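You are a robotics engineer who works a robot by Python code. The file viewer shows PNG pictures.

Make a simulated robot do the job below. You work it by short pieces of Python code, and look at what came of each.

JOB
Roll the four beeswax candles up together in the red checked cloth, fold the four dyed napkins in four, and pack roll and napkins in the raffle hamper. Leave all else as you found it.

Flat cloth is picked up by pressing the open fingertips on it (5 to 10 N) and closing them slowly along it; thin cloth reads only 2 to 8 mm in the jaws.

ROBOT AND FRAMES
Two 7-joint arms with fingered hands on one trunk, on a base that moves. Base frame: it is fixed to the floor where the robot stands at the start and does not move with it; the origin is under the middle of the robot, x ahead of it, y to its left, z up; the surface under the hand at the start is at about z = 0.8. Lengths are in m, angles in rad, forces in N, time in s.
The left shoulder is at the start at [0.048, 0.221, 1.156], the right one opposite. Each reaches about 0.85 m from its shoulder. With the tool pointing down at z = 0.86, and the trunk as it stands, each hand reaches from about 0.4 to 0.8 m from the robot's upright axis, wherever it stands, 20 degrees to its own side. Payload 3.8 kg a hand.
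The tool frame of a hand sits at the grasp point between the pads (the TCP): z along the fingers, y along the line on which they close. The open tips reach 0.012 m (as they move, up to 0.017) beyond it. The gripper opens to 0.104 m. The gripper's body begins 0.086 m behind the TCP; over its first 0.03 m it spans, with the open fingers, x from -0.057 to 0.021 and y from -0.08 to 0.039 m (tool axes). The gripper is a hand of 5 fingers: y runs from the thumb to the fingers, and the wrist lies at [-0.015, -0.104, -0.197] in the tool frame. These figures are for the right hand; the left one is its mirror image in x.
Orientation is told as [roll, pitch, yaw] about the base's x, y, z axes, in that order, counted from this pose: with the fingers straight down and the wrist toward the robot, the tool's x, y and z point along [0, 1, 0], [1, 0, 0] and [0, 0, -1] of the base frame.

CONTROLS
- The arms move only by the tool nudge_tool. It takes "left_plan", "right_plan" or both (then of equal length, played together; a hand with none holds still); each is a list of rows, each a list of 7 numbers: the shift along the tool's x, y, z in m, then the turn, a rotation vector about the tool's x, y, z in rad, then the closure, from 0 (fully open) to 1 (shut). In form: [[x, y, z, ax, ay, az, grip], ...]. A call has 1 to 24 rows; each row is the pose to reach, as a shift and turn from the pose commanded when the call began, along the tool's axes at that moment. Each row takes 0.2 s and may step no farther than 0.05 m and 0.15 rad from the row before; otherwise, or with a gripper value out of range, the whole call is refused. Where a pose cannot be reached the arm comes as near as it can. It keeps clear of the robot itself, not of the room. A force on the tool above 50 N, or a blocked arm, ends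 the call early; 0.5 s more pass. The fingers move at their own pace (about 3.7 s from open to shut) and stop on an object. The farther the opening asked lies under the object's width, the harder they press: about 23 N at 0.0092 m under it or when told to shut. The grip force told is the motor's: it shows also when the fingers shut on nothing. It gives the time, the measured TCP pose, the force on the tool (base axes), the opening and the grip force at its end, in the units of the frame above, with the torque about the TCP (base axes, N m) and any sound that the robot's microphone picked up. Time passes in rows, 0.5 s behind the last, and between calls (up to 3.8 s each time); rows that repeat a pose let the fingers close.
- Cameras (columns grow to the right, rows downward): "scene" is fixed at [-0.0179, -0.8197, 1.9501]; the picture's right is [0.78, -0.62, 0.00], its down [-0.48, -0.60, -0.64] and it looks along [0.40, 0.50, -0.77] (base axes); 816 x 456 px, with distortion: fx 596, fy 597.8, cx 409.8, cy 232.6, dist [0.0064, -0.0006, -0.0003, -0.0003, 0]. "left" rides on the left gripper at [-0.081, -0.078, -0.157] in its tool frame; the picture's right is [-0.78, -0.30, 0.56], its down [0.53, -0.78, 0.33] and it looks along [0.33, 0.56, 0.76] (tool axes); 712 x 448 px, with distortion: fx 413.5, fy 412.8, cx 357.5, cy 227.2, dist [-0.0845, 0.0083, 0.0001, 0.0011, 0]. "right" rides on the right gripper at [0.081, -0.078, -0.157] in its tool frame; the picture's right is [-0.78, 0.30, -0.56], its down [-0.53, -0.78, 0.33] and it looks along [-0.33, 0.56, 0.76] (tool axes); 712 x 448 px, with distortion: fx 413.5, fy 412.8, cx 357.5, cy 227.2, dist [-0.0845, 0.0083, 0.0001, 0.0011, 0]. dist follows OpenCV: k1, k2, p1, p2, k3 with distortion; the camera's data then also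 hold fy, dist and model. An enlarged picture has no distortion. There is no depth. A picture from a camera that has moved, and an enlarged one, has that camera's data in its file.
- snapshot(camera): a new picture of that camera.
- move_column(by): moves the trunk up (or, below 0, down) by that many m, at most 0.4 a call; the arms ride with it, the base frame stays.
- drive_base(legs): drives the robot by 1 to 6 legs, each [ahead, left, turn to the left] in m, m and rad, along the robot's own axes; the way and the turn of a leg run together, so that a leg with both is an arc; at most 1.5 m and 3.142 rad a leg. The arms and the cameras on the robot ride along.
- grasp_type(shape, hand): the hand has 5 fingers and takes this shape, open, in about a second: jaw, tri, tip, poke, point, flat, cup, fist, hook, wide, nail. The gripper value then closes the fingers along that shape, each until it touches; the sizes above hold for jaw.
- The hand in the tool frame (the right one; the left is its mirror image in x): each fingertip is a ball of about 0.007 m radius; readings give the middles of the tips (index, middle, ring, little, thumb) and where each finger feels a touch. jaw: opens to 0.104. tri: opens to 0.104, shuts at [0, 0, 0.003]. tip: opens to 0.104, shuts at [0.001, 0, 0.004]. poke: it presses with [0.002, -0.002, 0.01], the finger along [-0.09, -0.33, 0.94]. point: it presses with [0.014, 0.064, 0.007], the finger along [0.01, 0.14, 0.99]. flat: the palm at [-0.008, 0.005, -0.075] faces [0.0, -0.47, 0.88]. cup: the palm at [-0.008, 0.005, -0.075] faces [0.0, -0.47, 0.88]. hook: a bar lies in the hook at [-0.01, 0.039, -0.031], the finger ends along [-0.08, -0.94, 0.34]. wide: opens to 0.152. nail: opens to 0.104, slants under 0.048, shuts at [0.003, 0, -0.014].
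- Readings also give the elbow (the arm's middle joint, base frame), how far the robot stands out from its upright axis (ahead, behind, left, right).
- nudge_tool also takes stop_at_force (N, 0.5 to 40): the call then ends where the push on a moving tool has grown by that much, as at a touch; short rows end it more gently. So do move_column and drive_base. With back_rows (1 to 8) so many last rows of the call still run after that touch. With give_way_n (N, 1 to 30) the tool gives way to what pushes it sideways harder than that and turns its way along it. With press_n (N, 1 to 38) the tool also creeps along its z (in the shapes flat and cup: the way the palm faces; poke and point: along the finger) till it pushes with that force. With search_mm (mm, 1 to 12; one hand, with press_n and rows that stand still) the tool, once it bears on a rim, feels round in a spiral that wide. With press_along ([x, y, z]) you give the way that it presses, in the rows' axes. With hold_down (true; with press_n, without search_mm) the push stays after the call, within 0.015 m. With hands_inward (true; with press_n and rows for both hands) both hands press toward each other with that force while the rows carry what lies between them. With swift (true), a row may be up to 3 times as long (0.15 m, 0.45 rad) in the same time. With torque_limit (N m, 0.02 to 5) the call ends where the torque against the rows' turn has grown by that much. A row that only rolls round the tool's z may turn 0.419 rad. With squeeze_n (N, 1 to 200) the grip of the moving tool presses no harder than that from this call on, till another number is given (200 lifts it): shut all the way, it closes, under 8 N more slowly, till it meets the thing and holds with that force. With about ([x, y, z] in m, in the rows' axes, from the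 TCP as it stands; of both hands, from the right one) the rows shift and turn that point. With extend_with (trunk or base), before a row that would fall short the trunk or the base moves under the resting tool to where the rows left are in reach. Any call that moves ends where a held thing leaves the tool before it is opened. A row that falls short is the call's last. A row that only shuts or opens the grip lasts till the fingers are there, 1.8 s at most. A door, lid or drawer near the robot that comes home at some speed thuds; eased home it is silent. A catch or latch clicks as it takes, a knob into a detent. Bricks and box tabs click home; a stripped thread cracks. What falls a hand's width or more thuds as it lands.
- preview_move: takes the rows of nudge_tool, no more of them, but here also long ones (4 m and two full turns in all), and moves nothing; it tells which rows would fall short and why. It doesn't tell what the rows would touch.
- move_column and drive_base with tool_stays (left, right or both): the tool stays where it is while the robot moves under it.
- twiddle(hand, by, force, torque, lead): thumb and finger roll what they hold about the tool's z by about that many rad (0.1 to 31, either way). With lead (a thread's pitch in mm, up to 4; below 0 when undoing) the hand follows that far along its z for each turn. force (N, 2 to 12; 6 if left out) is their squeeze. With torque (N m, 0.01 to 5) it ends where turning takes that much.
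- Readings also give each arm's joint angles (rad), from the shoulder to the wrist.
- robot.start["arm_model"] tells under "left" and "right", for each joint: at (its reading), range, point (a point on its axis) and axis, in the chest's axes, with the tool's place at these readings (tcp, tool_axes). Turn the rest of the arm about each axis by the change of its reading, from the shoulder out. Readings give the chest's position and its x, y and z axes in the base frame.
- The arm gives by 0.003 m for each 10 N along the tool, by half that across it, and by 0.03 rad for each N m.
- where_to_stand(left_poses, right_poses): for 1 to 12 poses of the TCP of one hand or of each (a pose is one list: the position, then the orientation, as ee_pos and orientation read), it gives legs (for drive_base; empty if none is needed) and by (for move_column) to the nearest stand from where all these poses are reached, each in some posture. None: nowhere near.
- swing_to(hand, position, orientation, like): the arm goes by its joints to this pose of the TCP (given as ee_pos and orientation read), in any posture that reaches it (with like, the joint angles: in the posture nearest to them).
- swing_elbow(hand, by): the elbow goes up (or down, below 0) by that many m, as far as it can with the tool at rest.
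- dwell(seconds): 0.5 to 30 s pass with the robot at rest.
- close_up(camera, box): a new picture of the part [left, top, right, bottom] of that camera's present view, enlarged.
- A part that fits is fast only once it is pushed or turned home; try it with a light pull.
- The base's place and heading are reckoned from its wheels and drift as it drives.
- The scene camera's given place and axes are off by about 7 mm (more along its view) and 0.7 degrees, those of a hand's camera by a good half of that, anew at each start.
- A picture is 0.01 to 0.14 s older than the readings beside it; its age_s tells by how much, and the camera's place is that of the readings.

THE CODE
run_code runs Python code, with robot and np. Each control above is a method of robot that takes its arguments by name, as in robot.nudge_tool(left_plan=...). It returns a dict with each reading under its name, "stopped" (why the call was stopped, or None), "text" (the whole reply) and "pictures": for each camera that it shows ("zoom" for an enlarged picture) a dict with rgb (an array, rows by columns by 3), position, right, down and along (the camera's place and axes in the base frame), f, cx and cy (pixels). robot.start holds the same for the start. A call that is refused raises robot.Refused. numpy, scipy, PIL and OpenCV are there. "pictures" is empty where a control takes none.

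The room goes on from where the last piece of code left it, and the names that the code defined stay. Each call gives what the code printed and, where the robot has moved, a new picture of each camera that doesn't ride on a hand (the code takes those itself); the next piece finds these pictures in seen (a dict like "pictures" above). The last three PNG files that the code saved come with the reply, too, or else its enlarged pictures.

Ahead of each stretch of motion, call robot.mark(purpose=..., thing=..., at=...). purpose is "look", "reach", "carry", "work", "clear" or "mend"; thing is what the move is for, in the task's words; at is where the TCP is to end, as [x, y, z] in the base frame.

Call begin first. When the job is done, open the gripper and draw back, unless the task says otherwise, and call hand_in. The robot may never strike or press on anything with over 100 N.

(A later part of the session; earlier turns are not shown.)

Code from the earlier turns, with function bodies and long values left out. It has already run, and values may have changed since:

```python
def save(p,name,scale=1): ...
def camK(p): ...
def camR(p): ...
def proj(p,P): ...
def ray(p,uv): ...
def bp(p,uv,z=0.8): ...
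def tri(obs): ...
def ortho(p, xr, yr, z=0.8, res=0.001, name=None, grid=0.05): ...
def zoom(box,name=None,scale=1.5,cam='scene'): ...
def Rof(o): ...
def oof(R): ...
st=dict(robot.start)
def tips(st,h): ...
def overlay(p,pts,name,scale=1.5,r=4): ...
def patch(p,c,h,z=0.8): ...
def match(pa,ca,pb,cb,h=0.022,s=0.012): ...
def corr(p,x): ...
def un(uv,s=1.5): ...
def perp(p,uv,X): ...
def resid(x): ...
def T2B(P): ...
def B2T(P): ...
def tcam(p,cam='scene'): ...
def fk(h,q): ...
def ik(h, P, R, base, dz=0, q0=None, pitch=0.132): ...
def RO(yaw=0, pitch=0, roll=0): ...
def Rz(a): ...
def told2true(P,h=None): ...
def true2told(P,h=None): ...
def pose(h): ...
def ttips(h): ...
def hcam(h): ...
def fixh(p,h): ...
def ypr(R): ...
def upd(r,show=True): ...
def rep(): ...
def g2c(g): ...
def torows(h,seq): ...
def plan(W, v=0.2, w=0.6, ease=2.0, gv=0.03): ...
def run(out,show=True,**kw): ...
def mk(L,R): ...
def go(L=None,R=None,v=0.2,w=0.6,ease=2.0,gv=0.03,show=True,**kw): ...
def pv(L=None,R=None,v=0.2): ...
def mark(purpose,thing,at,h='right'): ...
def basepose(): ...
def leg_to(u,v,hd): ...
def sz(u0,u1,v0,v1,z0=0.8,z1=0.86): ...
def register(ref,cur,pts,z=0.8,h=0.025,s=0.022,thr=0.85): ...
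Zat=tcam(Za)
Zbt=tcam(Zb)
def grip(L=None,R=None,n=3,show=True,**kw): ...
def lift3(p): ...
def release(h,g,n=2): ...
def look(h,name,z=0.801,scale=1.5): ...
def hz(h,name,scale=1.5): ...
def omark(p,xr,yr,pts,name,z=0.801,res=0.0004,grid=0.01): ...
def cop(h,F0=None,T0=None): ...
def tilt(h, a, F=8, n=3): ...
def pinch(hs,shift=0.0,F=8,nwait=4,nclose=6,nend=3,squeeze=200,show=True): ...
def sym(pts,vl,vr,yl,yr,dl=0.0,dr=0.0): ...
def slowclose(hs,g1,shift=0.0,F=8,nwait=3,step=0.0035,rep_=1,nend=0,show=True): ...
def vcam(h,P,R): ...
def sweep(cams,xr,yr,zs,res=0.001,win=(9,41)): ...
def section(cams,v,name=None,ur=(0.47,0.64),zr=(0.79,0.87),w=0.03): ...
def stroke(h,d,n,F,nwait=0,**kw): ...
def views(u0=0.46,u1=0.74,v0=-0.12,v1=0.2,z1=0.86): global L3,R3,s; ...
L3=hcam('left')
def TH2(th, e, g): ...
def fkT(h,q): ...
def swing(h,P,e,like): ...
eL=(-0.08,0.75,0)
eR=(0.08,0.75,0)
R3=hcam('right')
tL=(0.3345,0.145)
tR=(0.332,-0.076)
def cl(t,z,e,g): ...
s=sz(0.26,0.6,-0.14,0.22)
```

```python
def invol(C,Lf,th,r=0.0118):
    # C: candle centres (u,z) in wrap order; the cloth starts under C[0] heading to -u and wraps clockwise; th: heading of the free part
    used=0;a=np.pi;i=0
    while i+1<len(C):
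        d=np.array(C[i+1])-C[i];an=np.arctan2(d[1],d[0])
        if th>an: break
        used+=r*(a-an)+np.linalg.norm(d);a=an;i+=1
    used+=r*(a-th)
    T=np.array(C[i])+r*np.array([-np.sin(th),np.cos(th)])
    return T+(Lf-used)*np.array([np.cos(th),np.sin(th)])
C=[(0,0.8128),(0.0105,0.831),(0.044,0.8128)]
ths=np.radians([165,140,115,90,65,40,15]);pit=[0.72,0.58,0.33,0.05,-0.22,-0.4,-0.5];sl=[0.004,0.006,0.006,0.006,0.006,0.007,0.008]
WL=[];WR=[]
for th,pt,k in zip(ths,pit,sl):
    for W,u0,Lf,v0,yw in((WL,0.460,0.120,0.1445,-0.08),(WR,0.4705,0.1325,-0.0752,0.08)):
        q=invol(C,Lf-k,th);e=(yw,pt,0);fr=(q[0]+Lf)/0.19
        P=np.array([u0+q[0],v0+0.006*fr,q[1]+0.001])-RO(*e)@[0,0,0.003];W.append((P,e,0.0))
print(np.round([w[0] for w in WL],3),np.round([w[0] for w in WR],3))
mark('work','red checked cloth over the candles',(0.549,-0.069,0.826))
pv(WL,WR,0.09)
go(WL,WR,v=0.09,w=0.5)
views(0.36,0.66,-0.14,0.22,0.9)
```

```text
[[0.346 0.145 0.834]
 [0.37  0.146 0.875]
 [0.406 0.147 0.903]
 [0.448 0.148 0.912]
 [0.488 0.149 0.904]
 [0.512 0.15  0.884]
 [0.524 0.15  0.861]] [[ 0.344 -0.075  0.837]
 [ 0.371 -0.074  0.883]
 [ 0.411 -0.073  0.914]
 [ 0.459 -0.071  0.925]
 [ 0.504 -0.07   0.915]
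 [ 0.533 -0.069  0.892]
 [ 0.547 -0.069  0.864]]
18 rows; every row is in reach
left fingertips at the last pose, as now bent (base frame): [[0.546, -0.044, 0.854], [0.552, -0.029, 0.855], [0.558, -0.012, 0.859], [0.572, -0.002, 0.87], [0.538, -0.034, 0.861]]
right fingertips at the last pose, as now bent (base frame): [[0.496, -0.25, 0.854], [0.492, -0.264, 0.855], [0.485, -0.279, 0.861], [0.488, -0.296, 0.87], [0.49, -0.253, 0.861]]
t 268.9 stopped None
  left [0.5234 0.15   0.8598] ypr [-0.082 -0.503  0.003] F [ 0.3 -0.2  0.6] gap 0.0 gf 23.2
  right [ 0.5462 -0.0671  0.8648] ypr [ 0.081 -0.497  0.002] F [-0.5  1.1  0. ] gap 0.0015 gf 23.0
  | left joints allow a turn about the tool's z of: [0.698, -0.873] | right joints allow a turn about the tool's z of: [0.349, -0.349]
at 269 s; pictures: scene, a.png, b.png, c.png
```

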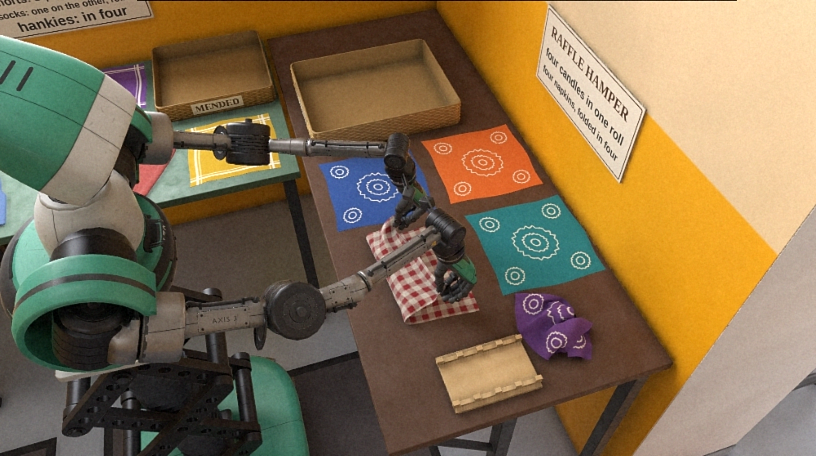

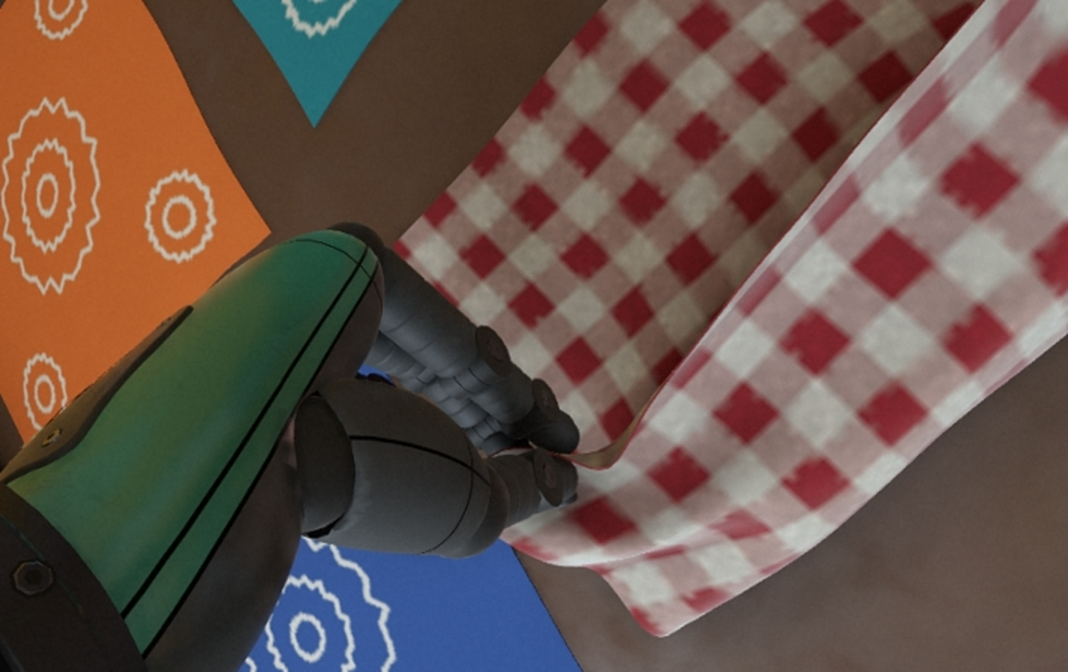

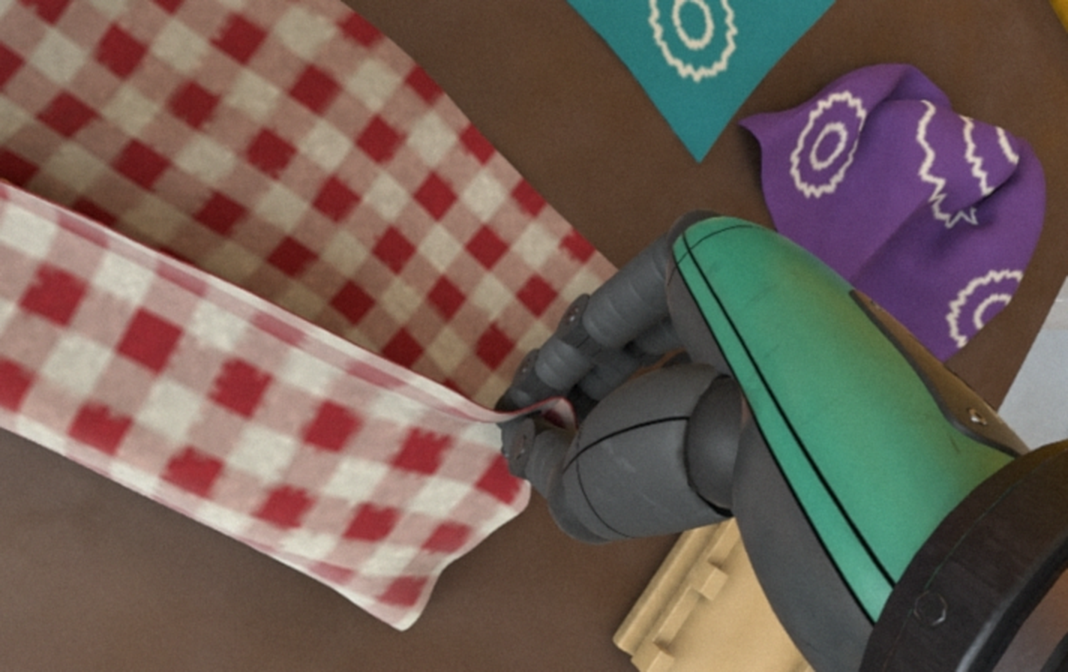

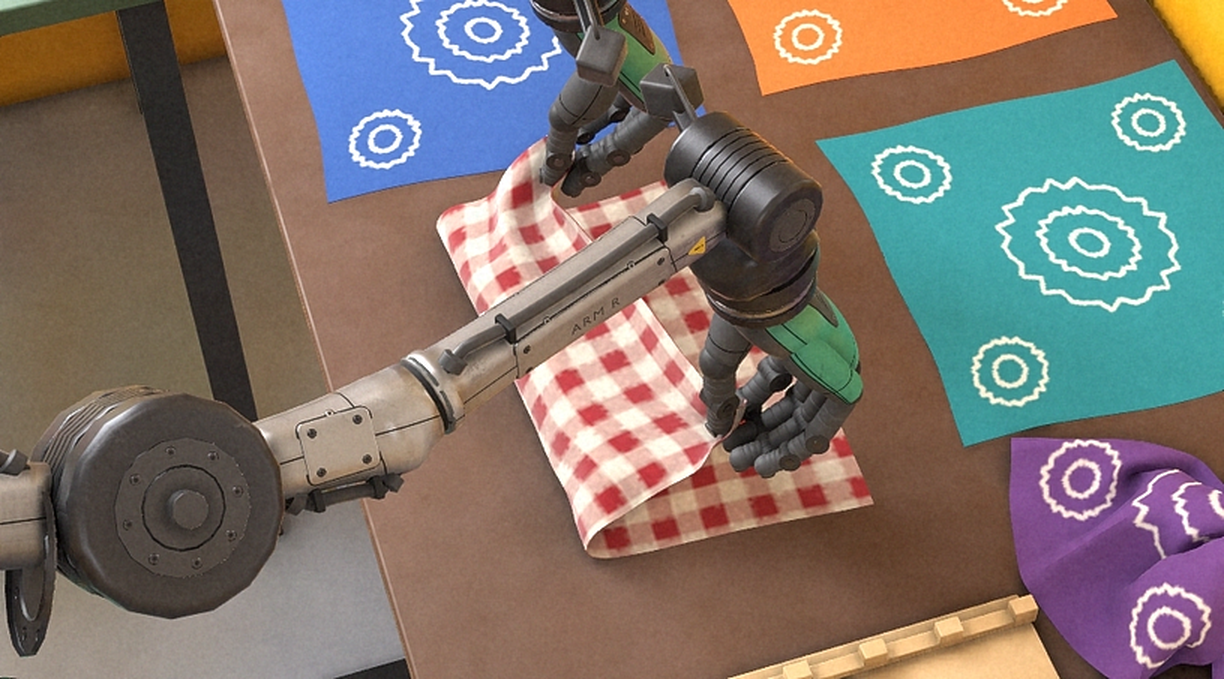

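```python
for q in[(584,545),(520,385),(475,310),(437,220)]: print(np.round(bp(s,un(q),0.812),3))
print(np.round(bp(s,un((873,503)),0.802),3))
z=sz(0.44,0.58,-0.12,-0.04,0.8,0.86);overlay(z,[(0.4745,-0.055,0.8125),(0.485,-0.057,0.831),(0.518,-0.055,0.8125)],'a.png')
ortho(R3,(0.42,0.66),(-0.13,0.2),z=0.815,res=0.0004,name='b.png',grid=0.02)
ortho(L3,(0.42,0.66),(-0.13,0.2),z=0.815,res=0.0004,name='c.png',grid=0.02)
```

```text
[ 0.463 -0.088  0.812]
[0.46  0.032 0.812]
[0.449 0.097 0.812]
[0.445 0.175 0.812]
[ 0.636 -0.107  0.802]
at 269 s; pictures: a.png, b.png, c.png
```

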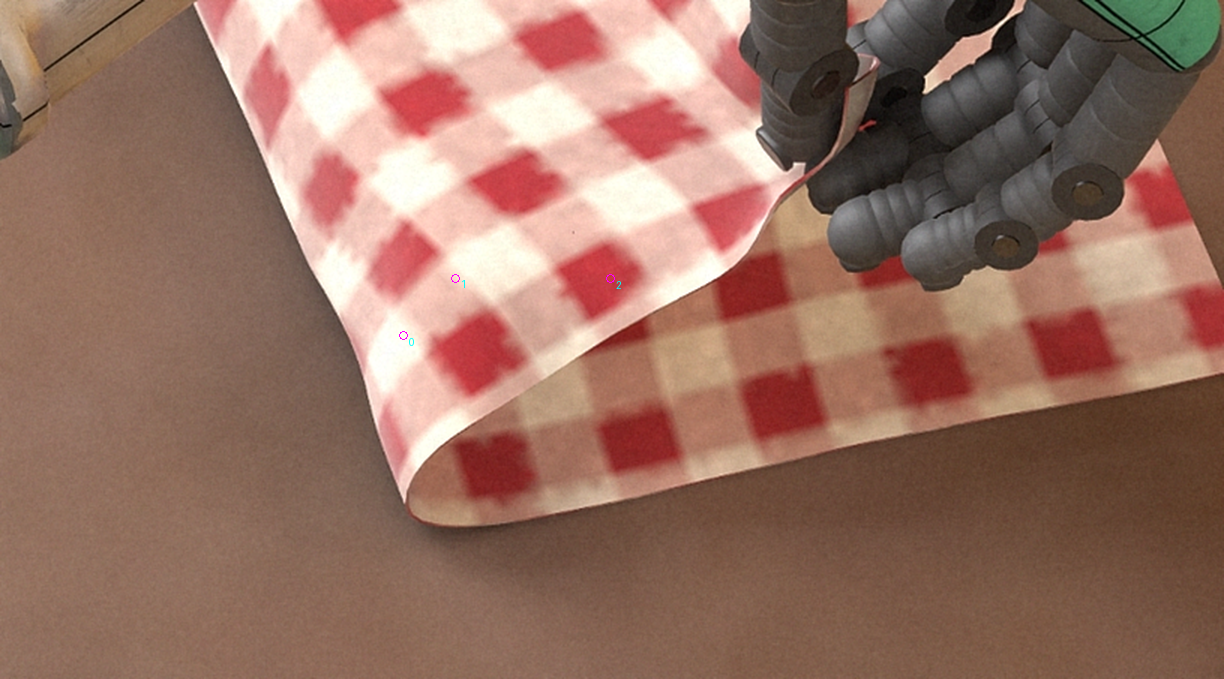

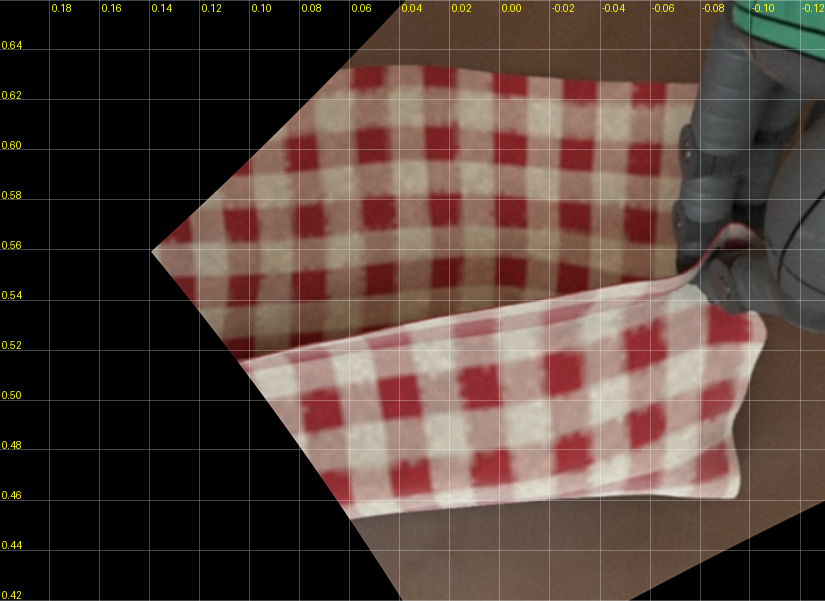

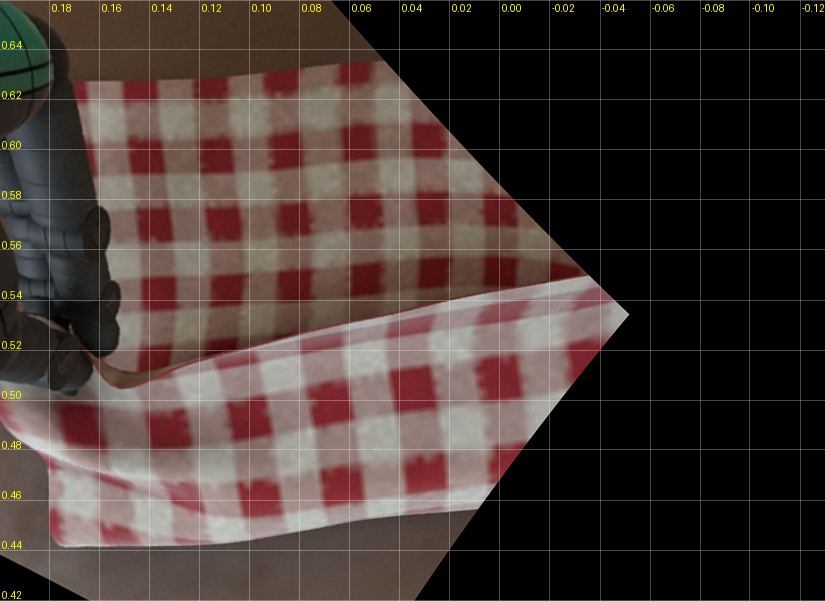

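```python
fL=(-0.08,-0.5,0);fR=(0.08,-0.5,0)
WL=[((0.527,0.1505,0.843),fL,0),((0.526,0.1505,0.829),fL,0)]
WR=[((0.549,-0.068,0.845),fR,0),((0.547,-0.068,0.826),fR,0)]
go(WL,WR,v=0.05)
mark('clear','red checked cloth',(0.55,-0.07,0.88))
go([((0.528,0.1505,0.832),fL,0.016),((0.545,0.155,0.848),fL,0.024),((0.54,0.175,0.89),(-0.08,-0.3),0.03)],
   [((0.549,-0.068,0.829),fR,0.016),((0.562,-0.072,0.848),(0.08,-0.42),0.024),((0.55,-0.075,0.89),(0.08,-0.25),0.03)],v=0.08,gv=0.026)
views(0.36,0.66,-0.14,0.22,0.9)
```

```text
t 270.7 stopped None
  left [0.5264 0.1501 0.8293] ypr [-0.077 -0.502 -0.005] F [ 0.4 -0.7  1. ] gap 0.0 gf 23.4
  right [ 0.5463 -0.069   0.8257] ypr [ 0.075 -0.499 -0.009] F [-0.8  1.4  0. ] gap 0.0013 gf 23.2
  | left joints allow a turn about the tool's z of: [0.524, -0.698] | right joints allow a turn about the tool's z of: [0.175, -0.175]
t 272.9 stopped None
  left [0.5398 0.176  0.8893] ypr [-0.084 -0.295 -0.002] F [0.3 0.2 0.5] gap 0.0307 gf 0.0
  right [ 0.5508 -0.0755  0.89  ] ypr [ 0.084 -0.253  0.004] F [ 0.1 -0.1 -0.1] gap 0.03 gf 0.0
  | left joints allow a turn about the tool's z of: [1.047, -1.222] | right joints allow a turn about the tool's z of: [1.047, -1.047]
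at 273 s; pictures: scene, a.png, b.png, c.png
```

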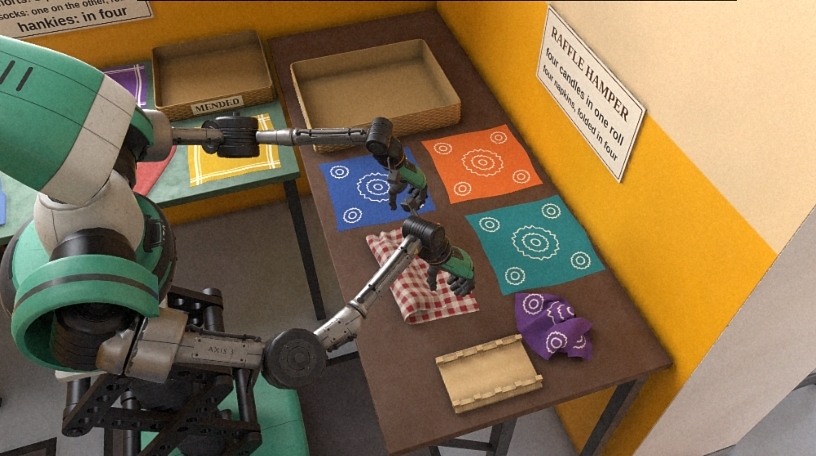

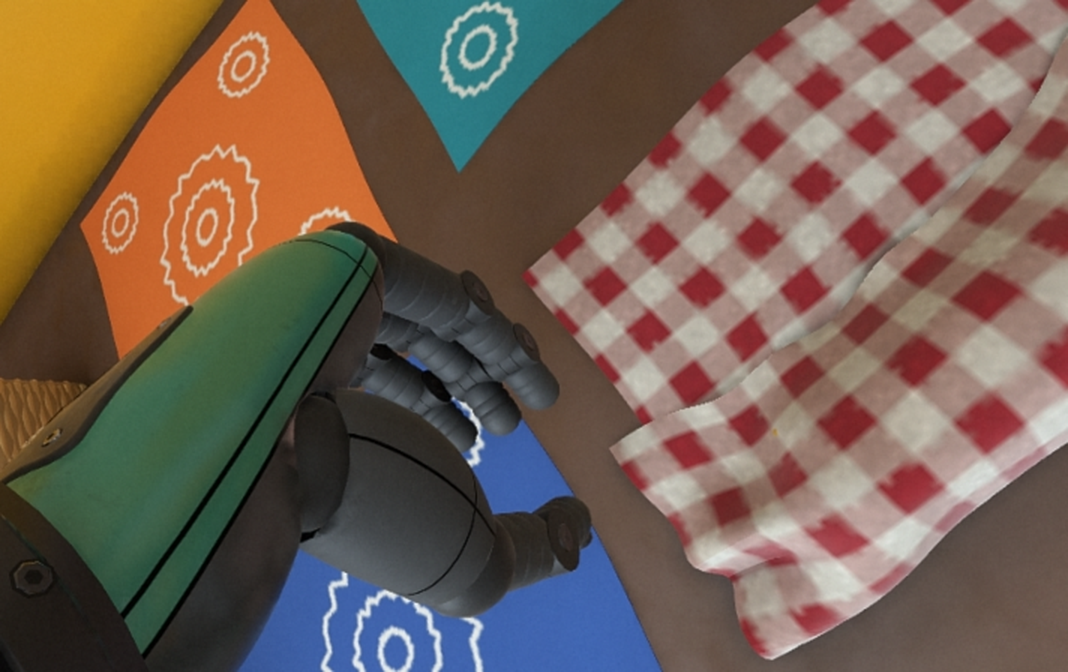

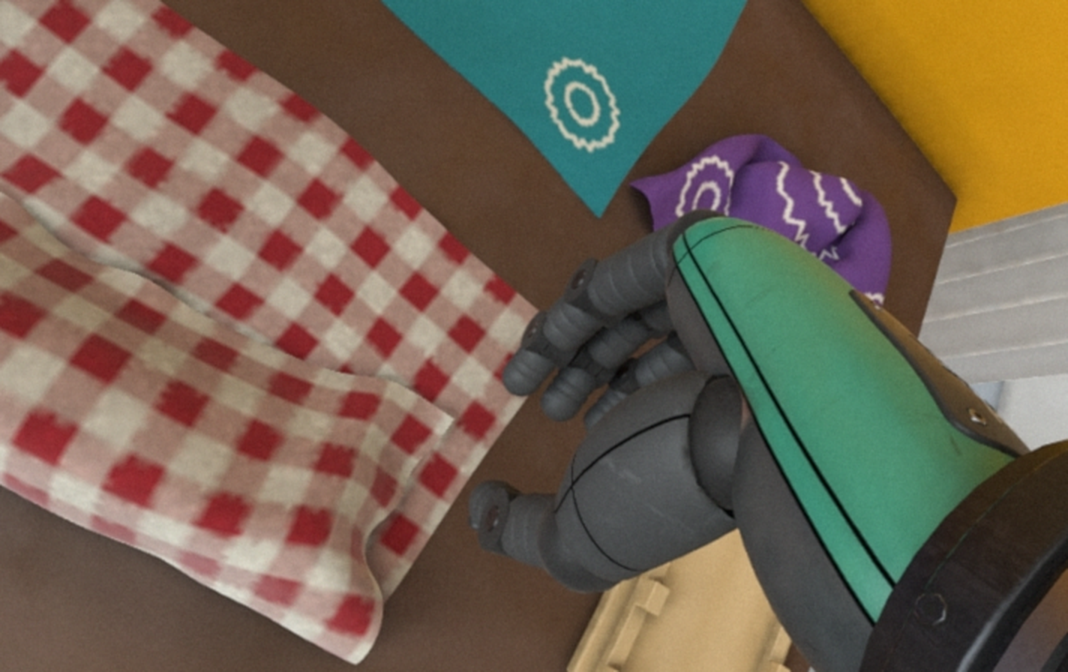

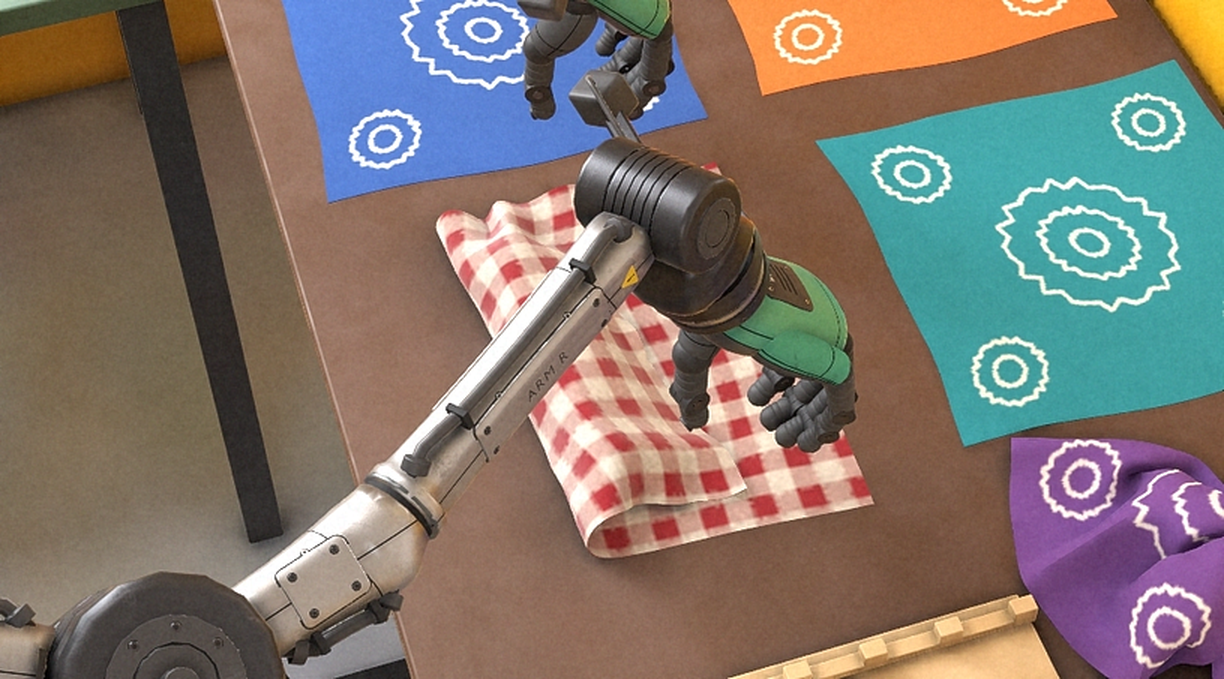

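```python
ortho(R3,(0.42,0.66),(-0.13,0.2),z=0.805,res=0.0004,name='b.png',grid=0.02)
ortho(L3,(0.42,0.66),(-0.13,0.2),z=0.805,res=0.0004,name='c.png',grid=0.02)
o=section([L3,R3],0.05,'a.png',ur=(0.43,0.60),zr=(0.79,0.87))
print(o)
```

```text
None
at 273 s; pictures: b.png, c.png, a.png
```

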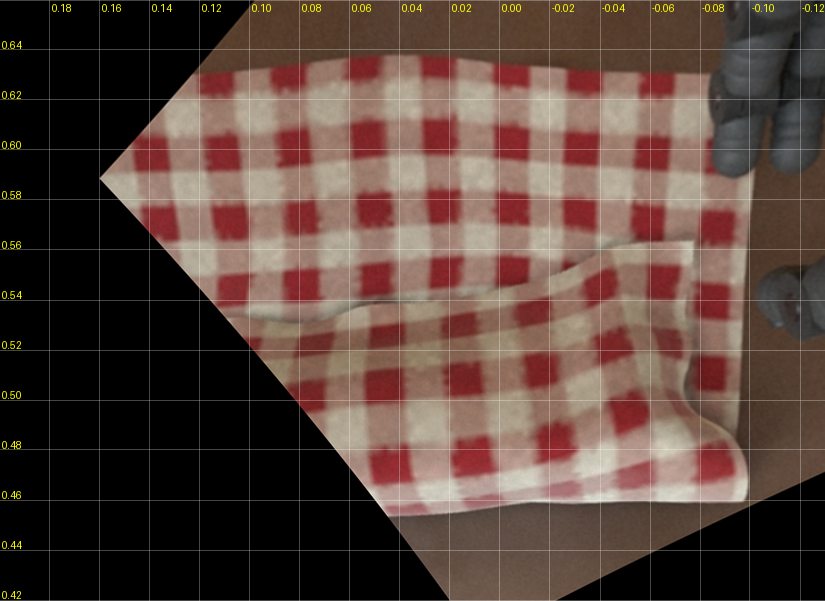

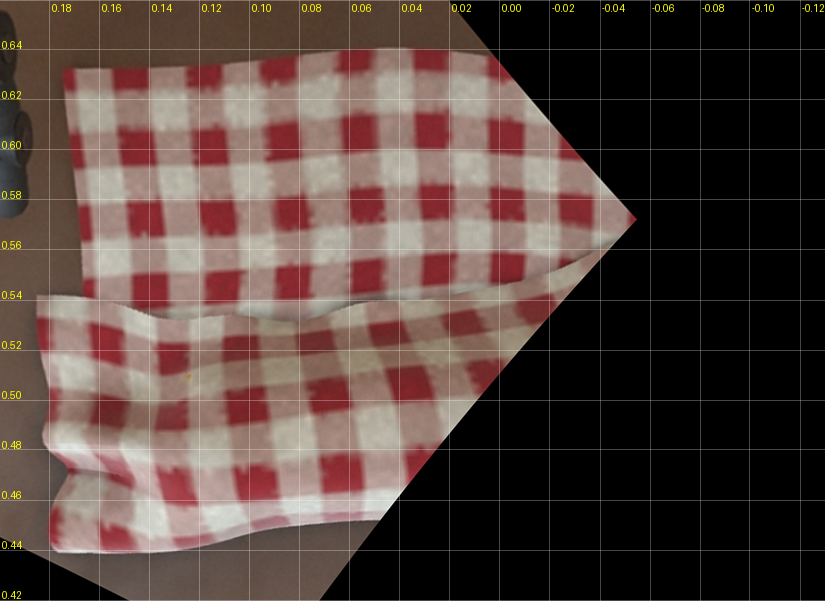

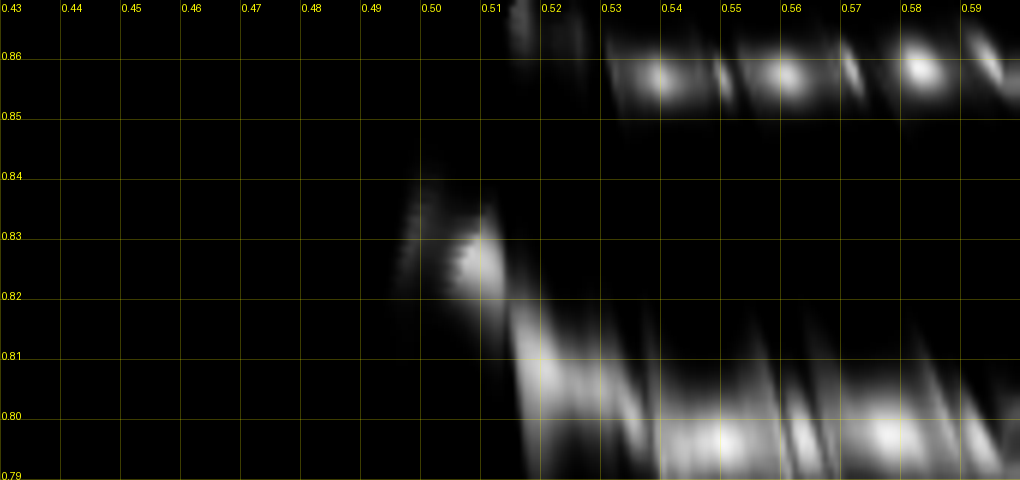

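```python
b=basepose();q=np.array(st['right_joint angles']);print(np.round(q,2),b)
for dz in(0.05,-0.02):
  q=np.array(st['right_joint angles'])
  for yw,u in[(0.05,0.4875),(0.8,0.48),(1.6,0.475),(2.2,0.47),(2.7,0.468),(3.19,0.468)]:
    q,ep,er,el=ik('right',(u,0.0,0.816),RO(yw,0,0),b,dz,q);print(dz,yw,np.round(q,2),round(ep,4),round(er,3),np.round(el,2))
  print()
q=np.array(st['left_joint angles'])
for yw,u in[(0.05,0.4875),(-0.8,0.48),(-1.6,0.475),(-2.2,0.47),(-2.7,0.468),(-3.09,0.468)]:
    q,ep,er,el=ik('left',(u,0.05,0.816),RO(yw,0,0),b,0.05,q);print(yw,np.round(q,2),round(ep,4),round(er,3),np.round(el,2))
pv(R=[((0.4875,0.033,0.83),(0.05,0,0),0.09),((0.48,0.0,0.816),(0.8,0,0)),((0.475,0,0.816),(1.6,0,0)),((0.47,0,0.816),(2.4,0,0)),((0.468,0,0.816),(3.1,0,0))])
```

```text
[ 1.14  0.31 -1.01  1.12  0.77 -1.33  0.56] [-0.067   0.0234 -0.0062]
0.05 0.05 [ 0.91  0.38 -1.13  1.57  0.31 -1.26  1.01] 0.0 0.0 [ 0.19 -0.28  1.01]
0.05 0.8 [ 0.95  0.5  -1.11  1.51  0.89 -0.92  0.07] 0.0 0.0 [ 0.18 -0.32  1.03]
0.05 1.6 [ 1.06  0.35 -1.06  1.12  1.5  -1.18 -1.1 ] 0.0 0.0 [ 0.21 -0.28  1.05]
0.05 2.2 [ 1.22  0.08 -1.08  0.62  1.58 -1.55 -1.8 ] 0.0 0.0 [ 0.25 -0.2   1.08]
0.05 2.7 [ 1.36 -0.17 -1.33  0.19  1.67 -1.71 -2.36] 0.0086 0.048 [ 0.25 -0.12  1.12]
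0.05 3.19 [ 1.38 -0.24 -1.44  0.19  1.54 -1.81 -2.75] 0.0165 0.092 [ 0.24 -0.1   1.12]

-0.02 0.05 [ 1.    0.4  -1.08  1.68  0.4  -1.41  0.99] 0.0 0.0 [ 0.2  -0.29  0.97]
-0.02 0.8 [ 1.    0.52 -1.02  1.63  0.92 -1.09  0.09] 0.0 0.0 [ 0.19 -0.32  0.98]
-0.02 1.6 [ 1.07  0.36 -0.9   1.26  1.41 -1.35 -0.98] 0.0 0.0 [ 0.22 -0.28  0.98]
-0.02 2.2 [ 1.23  0.15 -0.95  0.84  1.51 -1.67 -1.63] 0.0 0.0 [ 0.25 -0.22  1.02]
-0.02 2.7 [ 1.46 -0.18 -1.23  0.19  1.62 -1.86 -2.31] 0.0008 0.005 [ 0.26 -0.12  1.08]
-0.02 3.19 [ 1.48 -0.25 -1.39  0.19  1.55 -1.95 -2.72] 0.0092 0.05 [ 0.25 -0.1   1.08]

0.05 [ 0.81  0.33 -1.    1.57  0.19 -1.34  1.02] 0.0 0.0 [0.17 0.31 0.99]
-0.8 [ 0.85  0.48 -0.97  1.53  0.84 -0.98  0.  ] 0.0 0.0 [0.17 0.36 1.01]
-1.6 [ 1.    0.35 -0.95  1.15  1.41 -1.24 -1.11] 0.0 0.0 [0.21 0.32 1.04]
-2.2 [ 1.18  0.1  -0.99  0.67  1.49 -1.57 -1.78] 0.0 0.0 [0.24 0.25 1.07]
-2.7 [ 1.36 -0.16 -1.29  0.19  1.63 -1.72 -2.37] 0.0071 0.039 [0.25 0.17 1.12]
-3.09 [ 1.37 -0.21 -1.39  0.19  1.55 -1.8  -2.67] 0.014 0.078 [0.25 0.15 1.12]
42 rows; right hand would fall short: row 19, 20, 21, 22, 23, 24 (row 19: the arm is stretched; short by 0.001 m and 0.07 rad; the last pose is in reach with the trunk moved by -0.2 m; with extend_with the robot looks for a place from which the rows are in reach)
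right fingertips at the last pose, as now bent (base frame): [[0.418, -0.159, 0.809], [0.424, -0.143, 0.809], [0.431, -0.127, 0.813], [0.434, -0.112, 0.825], [0.462, -0.17, 0.81]]
at 273 s; pictures: scene
```

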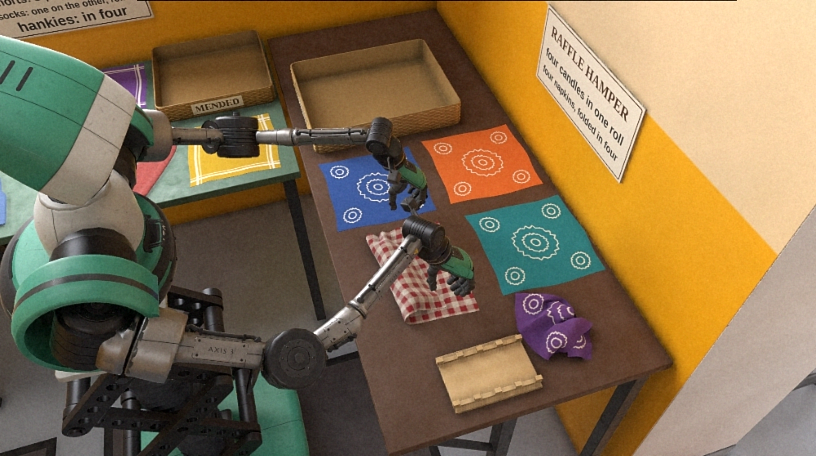

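```python
for du in(0.08,0.12):
  q=np.array(st['right_joint angles'])
  for yw,u in[(0.05,0.4875),(0.8,0.48),(1.6,0.485),(2.2,0.49),(2.7,0.48),(3.19,0.468)]:
    q,ep,er,el=ik('right',(u-du,0.0,0.816),RO(yw,0,0),b,0.05,q);print(du,yw,np.round(q,2),round(ep,4),round(er,3),np.round(el,2))
  pv(R=[((0.4875-du,0.033,0.83),(0.05,0,0),0.09),((0.48-du,0.0,0.816),(0.8,0,0)),((0.485-du,0,0.816),(1.6,0,0)),((0.49-du,0,0.816),(2.4,0,0)),((0.468-du,0,0.816),(3.13,0,0))])
```

```text
0.08 0.05 [ 0.77  0.48 -1.15  1.87  0.2  -1.39  1.12] 0.0 0.0 [ 0.15 -0.31  1.  ]
0.08 0.8 [ 0.87  0.66 -1.18  1.85  0.74 -0.95  0.31] 0.0 0.0 [ 0.15 -0.36  1.03]
0.08 1.6 [ 0.93  0.53 -1.07  1.51  1.42 -1.14 -0.91] 0.0 0.0 [ 0.18 -0.32  1.03]
0.08 2.2 [ 1.07  0.32 -1.1   1.15  1.58 -1.49 -1.55] 0.0 0.0 [ 0.22 -0.27  1.05]
0.08 2.7 [ 1.16  0.16 -1.19  0.94  1.57 -1.74 -1.99] 0.0 0.0 [ 0.24 -0.22  1.06]
0.08 3.19 [ 1.23  0.05 -1.32  0.85  1.51 -1.9  -2.38] 0.0 0.0 [ 0.24 -0.19  1.08]
42 rows; every row is in reach
right fingertips at the last pose, as now bent (base frame): [[0.342, -0.132, 0.809], [0.348, -0.116, 0.809], [0.354, -0.1, 0.813], [0.357, -0.085, 0.825], [0.387, -0.142, 0.81]]
0.12 0.05 [ 0.72  0.53 -1.18  2.    0.15 -1.45  1.18] 0.0 0.0 [ 0.14 -0.32  0.99]
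0.12 0.8 [ 0.85  0.73 -1.23  1.99  0.66 -0.96  0.42] 0.0 0.0 [ 0.14 -0.37  1.03]
0.12 1.6 [ 0.94  0.64 -1.17  1.69  1.42 -1.05 -0.8 ] 0.0 0.0 [ 0.17 -0.35  1.04]
0.12 2.2 [ 1.05  0.44 -1.18  1.37  1.63 -1.41 -1.44] 0.0 0.0 [ 0.2  -0.3   1.05]
0.12 2.7 [ 1.13  0.3  -1.27  1.21  1.64 -1.67 -1.85] 0.0 0.0 [ 0.23 -0.26  1.06]
0.12 3.19 [ 1.2   0.18 -1.38  1.14  1.59 -1.85 -2.22] 0.0 0.0 [ 0.24 -0.22  1.07]
42 rows; every row is in reach
right fingertips at the last pose, as now bent (base frame): [[0.305, -0.118, 0.809], [0.311, -0.102, 0.809], [0.317, -0.086, 0.813], [0.319, -0.071, 0.825], [0.349, -0.129, 0.81]]
at 273 s; pictures: scene
```

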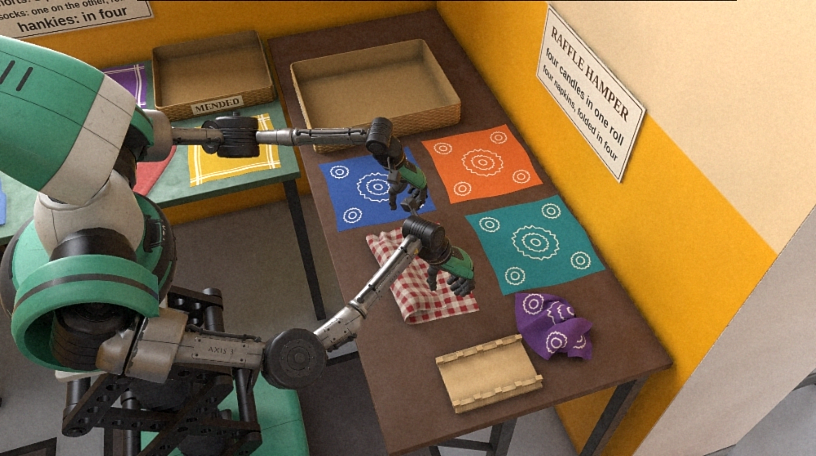

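```python
for du in(0.05,0.07):
  print('du',du)
  pv(R=[((0.4875-du,0.033,0.83),(0.05,0,0),0.09),((0.48-du,0.0,0.816),(0.8,0,0)),((0.485-du,0,0.816),(1.6,0,0)),((0.48-du,0.01,0.816),(2.4,0,0)),((0.468-du,0.02,0.816),(3.13,0,0)),((0.468-du,0.02,0.87),(3.13,0,0))])
  pv(L=[((0.4-du,0.15,0.89),(-0.08,0.3)),(TH2((0.30-du,0.135,0.772),eL,0.05),eL)],R=[((0.4-du,-0.08,0.89),(0.08,0.3)),(TH2((0.30-du,-0.09,0.772),eR,0.05),eR)])
```

```text
du 0.05
44 rows; right hand would fall short: row 21, 22, 23, 24 (row 21: the arm is stretched; short by 0.002 m and 0.122 rad; another posture of the arm reaches the last pose; with extend_with the robot looks for a place from which the rows are in reach)
right fingertips at the last pose, as now bent (base frame): [[0.377, -0.123, 0.863], [0.383, -0.108, 0.863], [0.389, -0.092, 0.867], [0.392, -0.077, 0.879], [0.422, -0.134, 0.864]]
10 rows; every row is in reach
left fingertips at the last pose, as now bent (base frame): [[0.319, 0.018, 0.81], [0.326, 0.034, 0.81], [0.332, 0.05, 0.813], [0.331, 0.067, 0.823], [0.291, 0.038, 0.78]]
right fingertips at the last pose, as now bent (base frame): [[0.246, -0.177, 0.806], [0.241, -0.193, 0.806], [0.234, -0.209, 0.809], [0.224, -0.221, 0.82], [0.212, -0.173, 0.776]]
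du 0.07
44 rows; every row is in reach
right fingertips at the last pose, as now bent (base frame): [[0.359, -0.117, 0.863], [0.365, -0.101, 0.863], [0.371, -0.085, 0.867], [0.373, -0.07, 0.879], [0.403, -0.127, 0.864]]
11 rows; every row is in reach
left fingertips at the last pose, as now bent (base frame): [[0.301, 0.025, 0.81], [0.308, 0.041, 0.81], [0.313, 0.057, 0.813], [0.312, 0.074, 0.823], [0.272, 0.045, 0.78]]
right fingertips at the last pose, as now bent (base frame): [[0.227, -0.17, 0.806], [0.222, -0.186, 0.806], [0.215, -0.202, 0.809], [0.205, -0.214, 0.82], [0.193, -0.166, 0.776]]
at 273 s; pictures: scene
```

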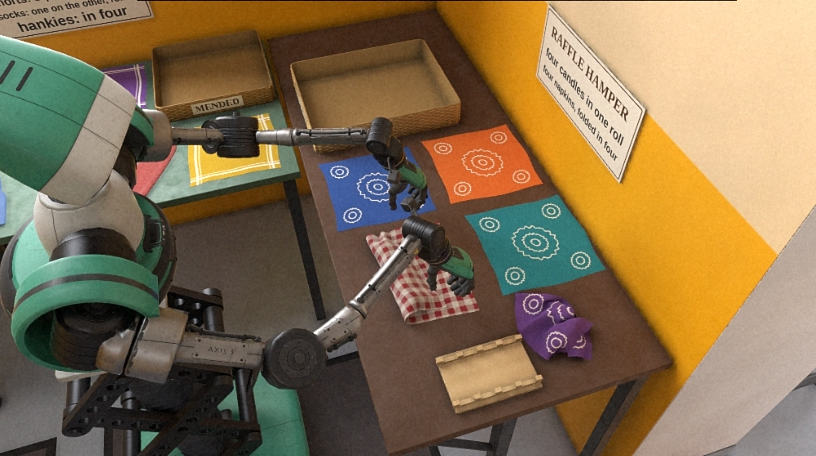

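```python
mark('reach','candles in the red checked cloth',(0.4875,0.033,0.86))
upd(robot.drive_base(legs=[[0.075,0,0]]),False);print(basepose())
go(L=[((0.52,0.24,0.90),(-0.15,-0.1),0.04),((0.42,0.27,0.90),(-0.2,0.1),0.05)],R=[((0.55,-0.02,0.885),(0.06,-0.1),0.06),((0.488,0.033,0.865),(0.055,0.0),0.092)],v=0.18,gv=0.03)
views(0.36,0.66,-0.14,0.22,0.9)
print(register(Zbt,L3,[(0.43,0.267),(0.60,0.26),(0.39,0.225),(0.64,0.225),(0.755,0.127),(0.74,0.267)]))
print(register(Zat,R3,[(0.755,0.127),(0.755,-0.04),(0.84,0.04),(0.71,-0.085),(0.74,0.267)]))
omark(R3,(0.42,0.66),(-0.13,0.2),ttips('right'),'b.png',z=0.812,res=0.0004)
```

```text
[ 0.0121  0.0192 -0.0092]
t 277.5 stopped None
  left [0.4194 0.2699 0.9002] ypr [-0.198  0.107  0.002] F [0.5 0.5 0.4] gap 0.049 gf 0.0
  right [0.4873 0.0331 0.8651] ypr [0.056 0.004 0.002] F [-0.2  0.  -0.2] gap 0.0922 gf 0.0
  | left joints allow a turn about the tool's z of: [0.349, -1.222] | right joints allow a turn about the tool's z of: [0.873, -2.967]
[[0.43   0.267  0.001  0.0015 0.98  ]
 [0.6    0.26   0.0025 0.001  0.9351]
 [0.39   0.225  0.001  0.0005 0.9792]
 [0.64   0.225  0.003  0.0005 0.9814]
 [0.755  0.127  0.002  0.     0.9709]
 [0.74   0.267  0.0035 0.0015 0.9714]]
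[[ 0.84    0.04   -0.002  -0.0005  0.9578]]
at 277 s; pictures: scene, a.png, c.png, b.png
```

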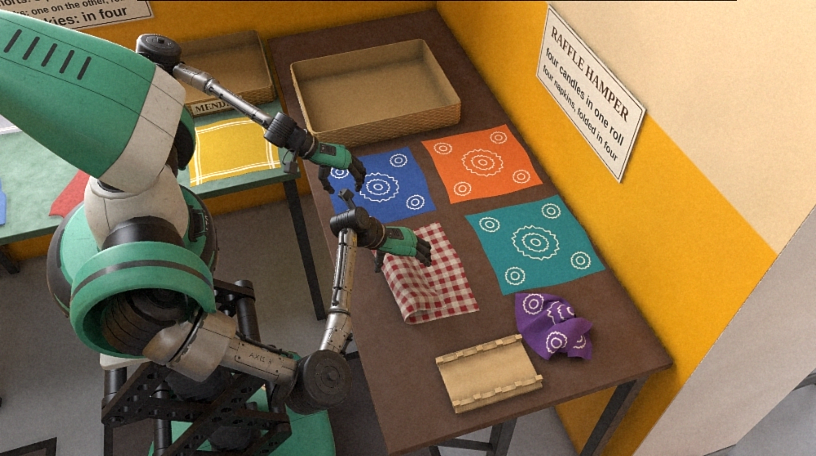

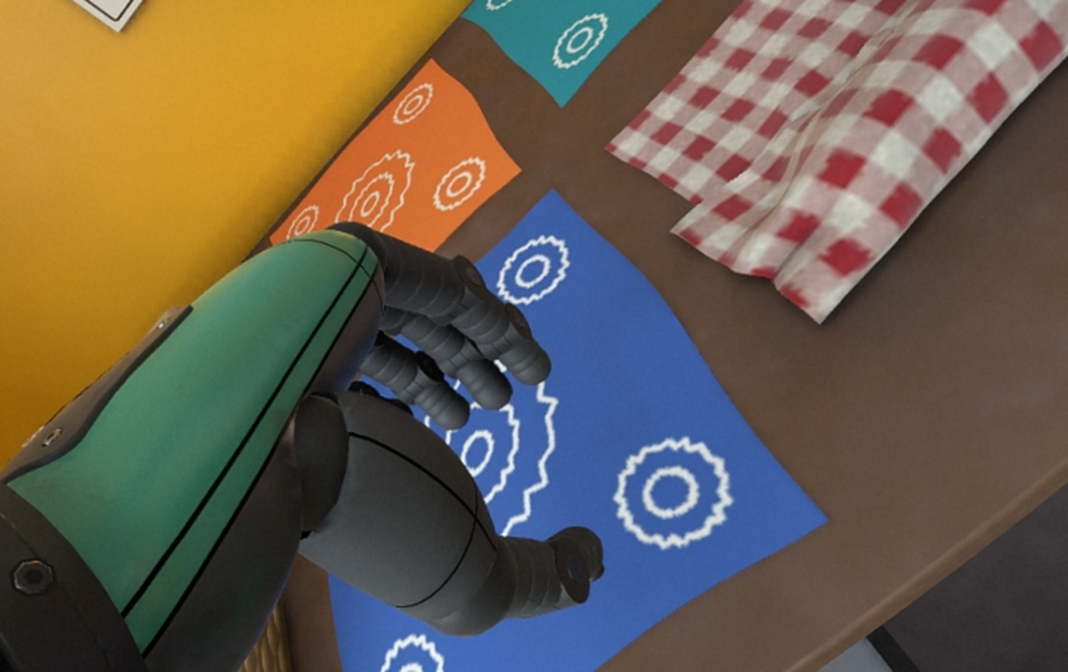

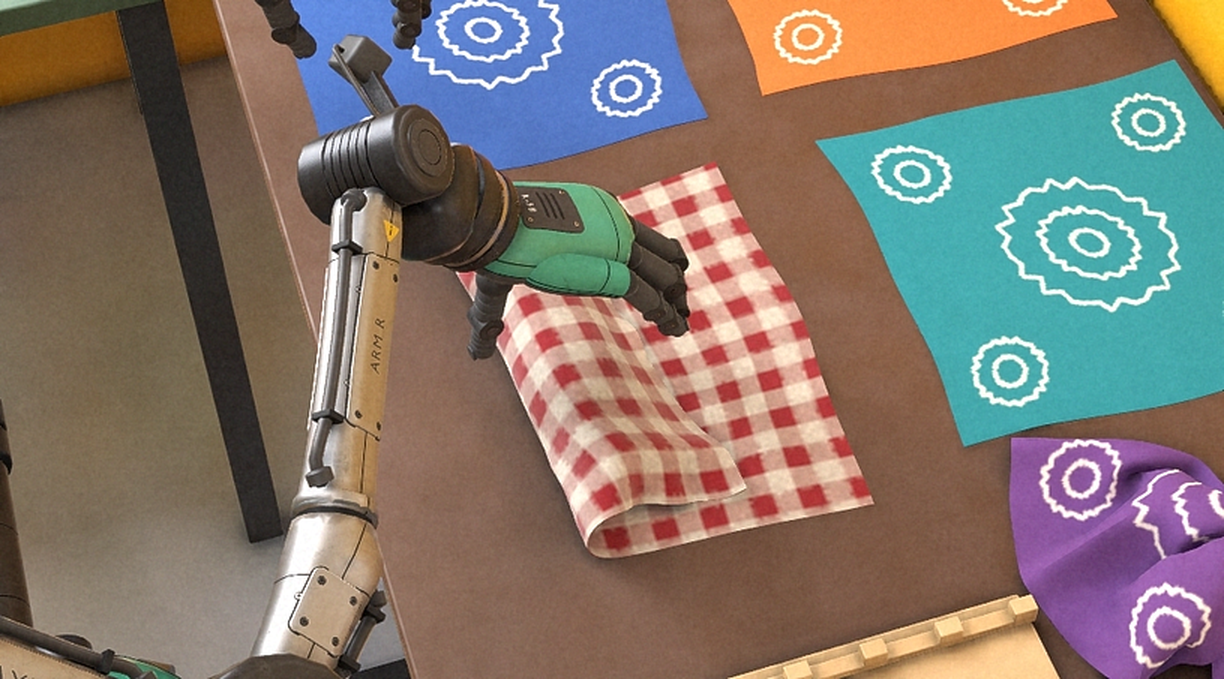

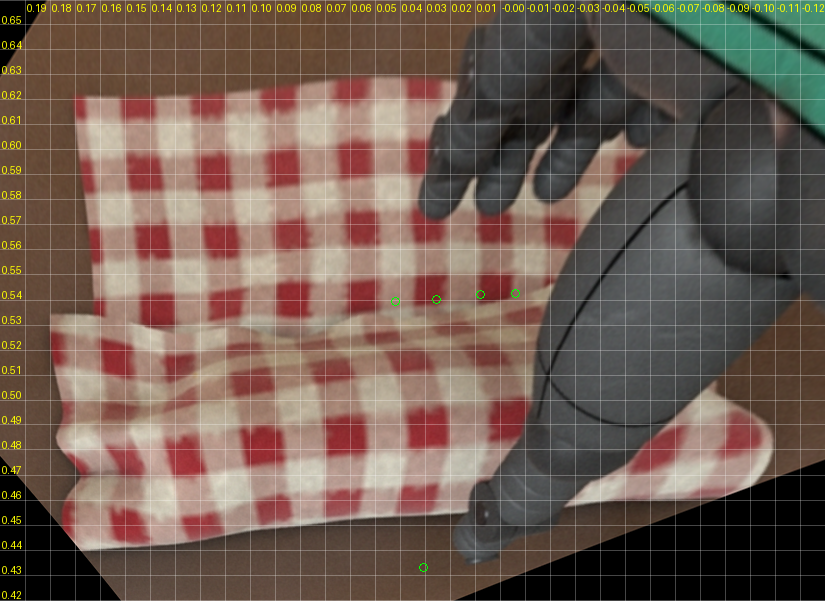

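```python
go(R=[((0.4875,0.034,0.835),(0.055,0,0),0.088),((0.4875,0.034,0.816),(0.055,0,0),0.086)],v=[0.08,0.04])
if abs(st['right_ft_force'][2])<3:
    grip(R=0.052,n=1,squeeze_n=9)
print(np.round(ttips('right'),4))
views(0.36,0.66,-0.14,0.22,0.9)
```

```text
t 279.0 stopped None
  left [0.4194 0.27   0.9003] ypr [-0.198  0.105  0.002] F [0.4 0.6 0.4] gap 0.049 gf 0.1
  right [0.4875 0.034  0.8158] ypr [ 0.056 -0.002 -0.007] F [-0.2  0.2 -0.2] gap 0.0865 gf 0.0
  | right joints allow a turn about the tool's z of: [1.222, -2.618]
t 280.3 stopped None
  left [0.4194 0.2701 0.9003] ypr [-0.198  0.105  0.002] F [0.4 0.6 0.4] gap 0.049 gf 0.0
  right [0.4875 0.0341 0.816 ] ypr [ 0.058 -0.002 -0.007] F [ 0.2  0.2 -0.2] gap 0.0615 gf 8.7
  | left_mean force: [0.6, 0.42, 0.42] | right_mean force: [0.01, 0.11, -0.18] | right_touch: [[0.0058, 0.0306, 0.0046], -, -, -, [0.0014, -0.0323, 0.0021]] | right joints allow a turn about the tool's z of: [1.222, -2.618]
[[ 0.5252  0.0416  0.812 ]
 [ 0.5255  0.0259  0.8124]
 [ 0.5268  0.0078  0.8148]
 [ 0.5239 -0.0068  0.8287]
 [ 0.4482  0.0328  0.8131]]
at 281 s; pictures: scene, a.png, b.png, c.png
```

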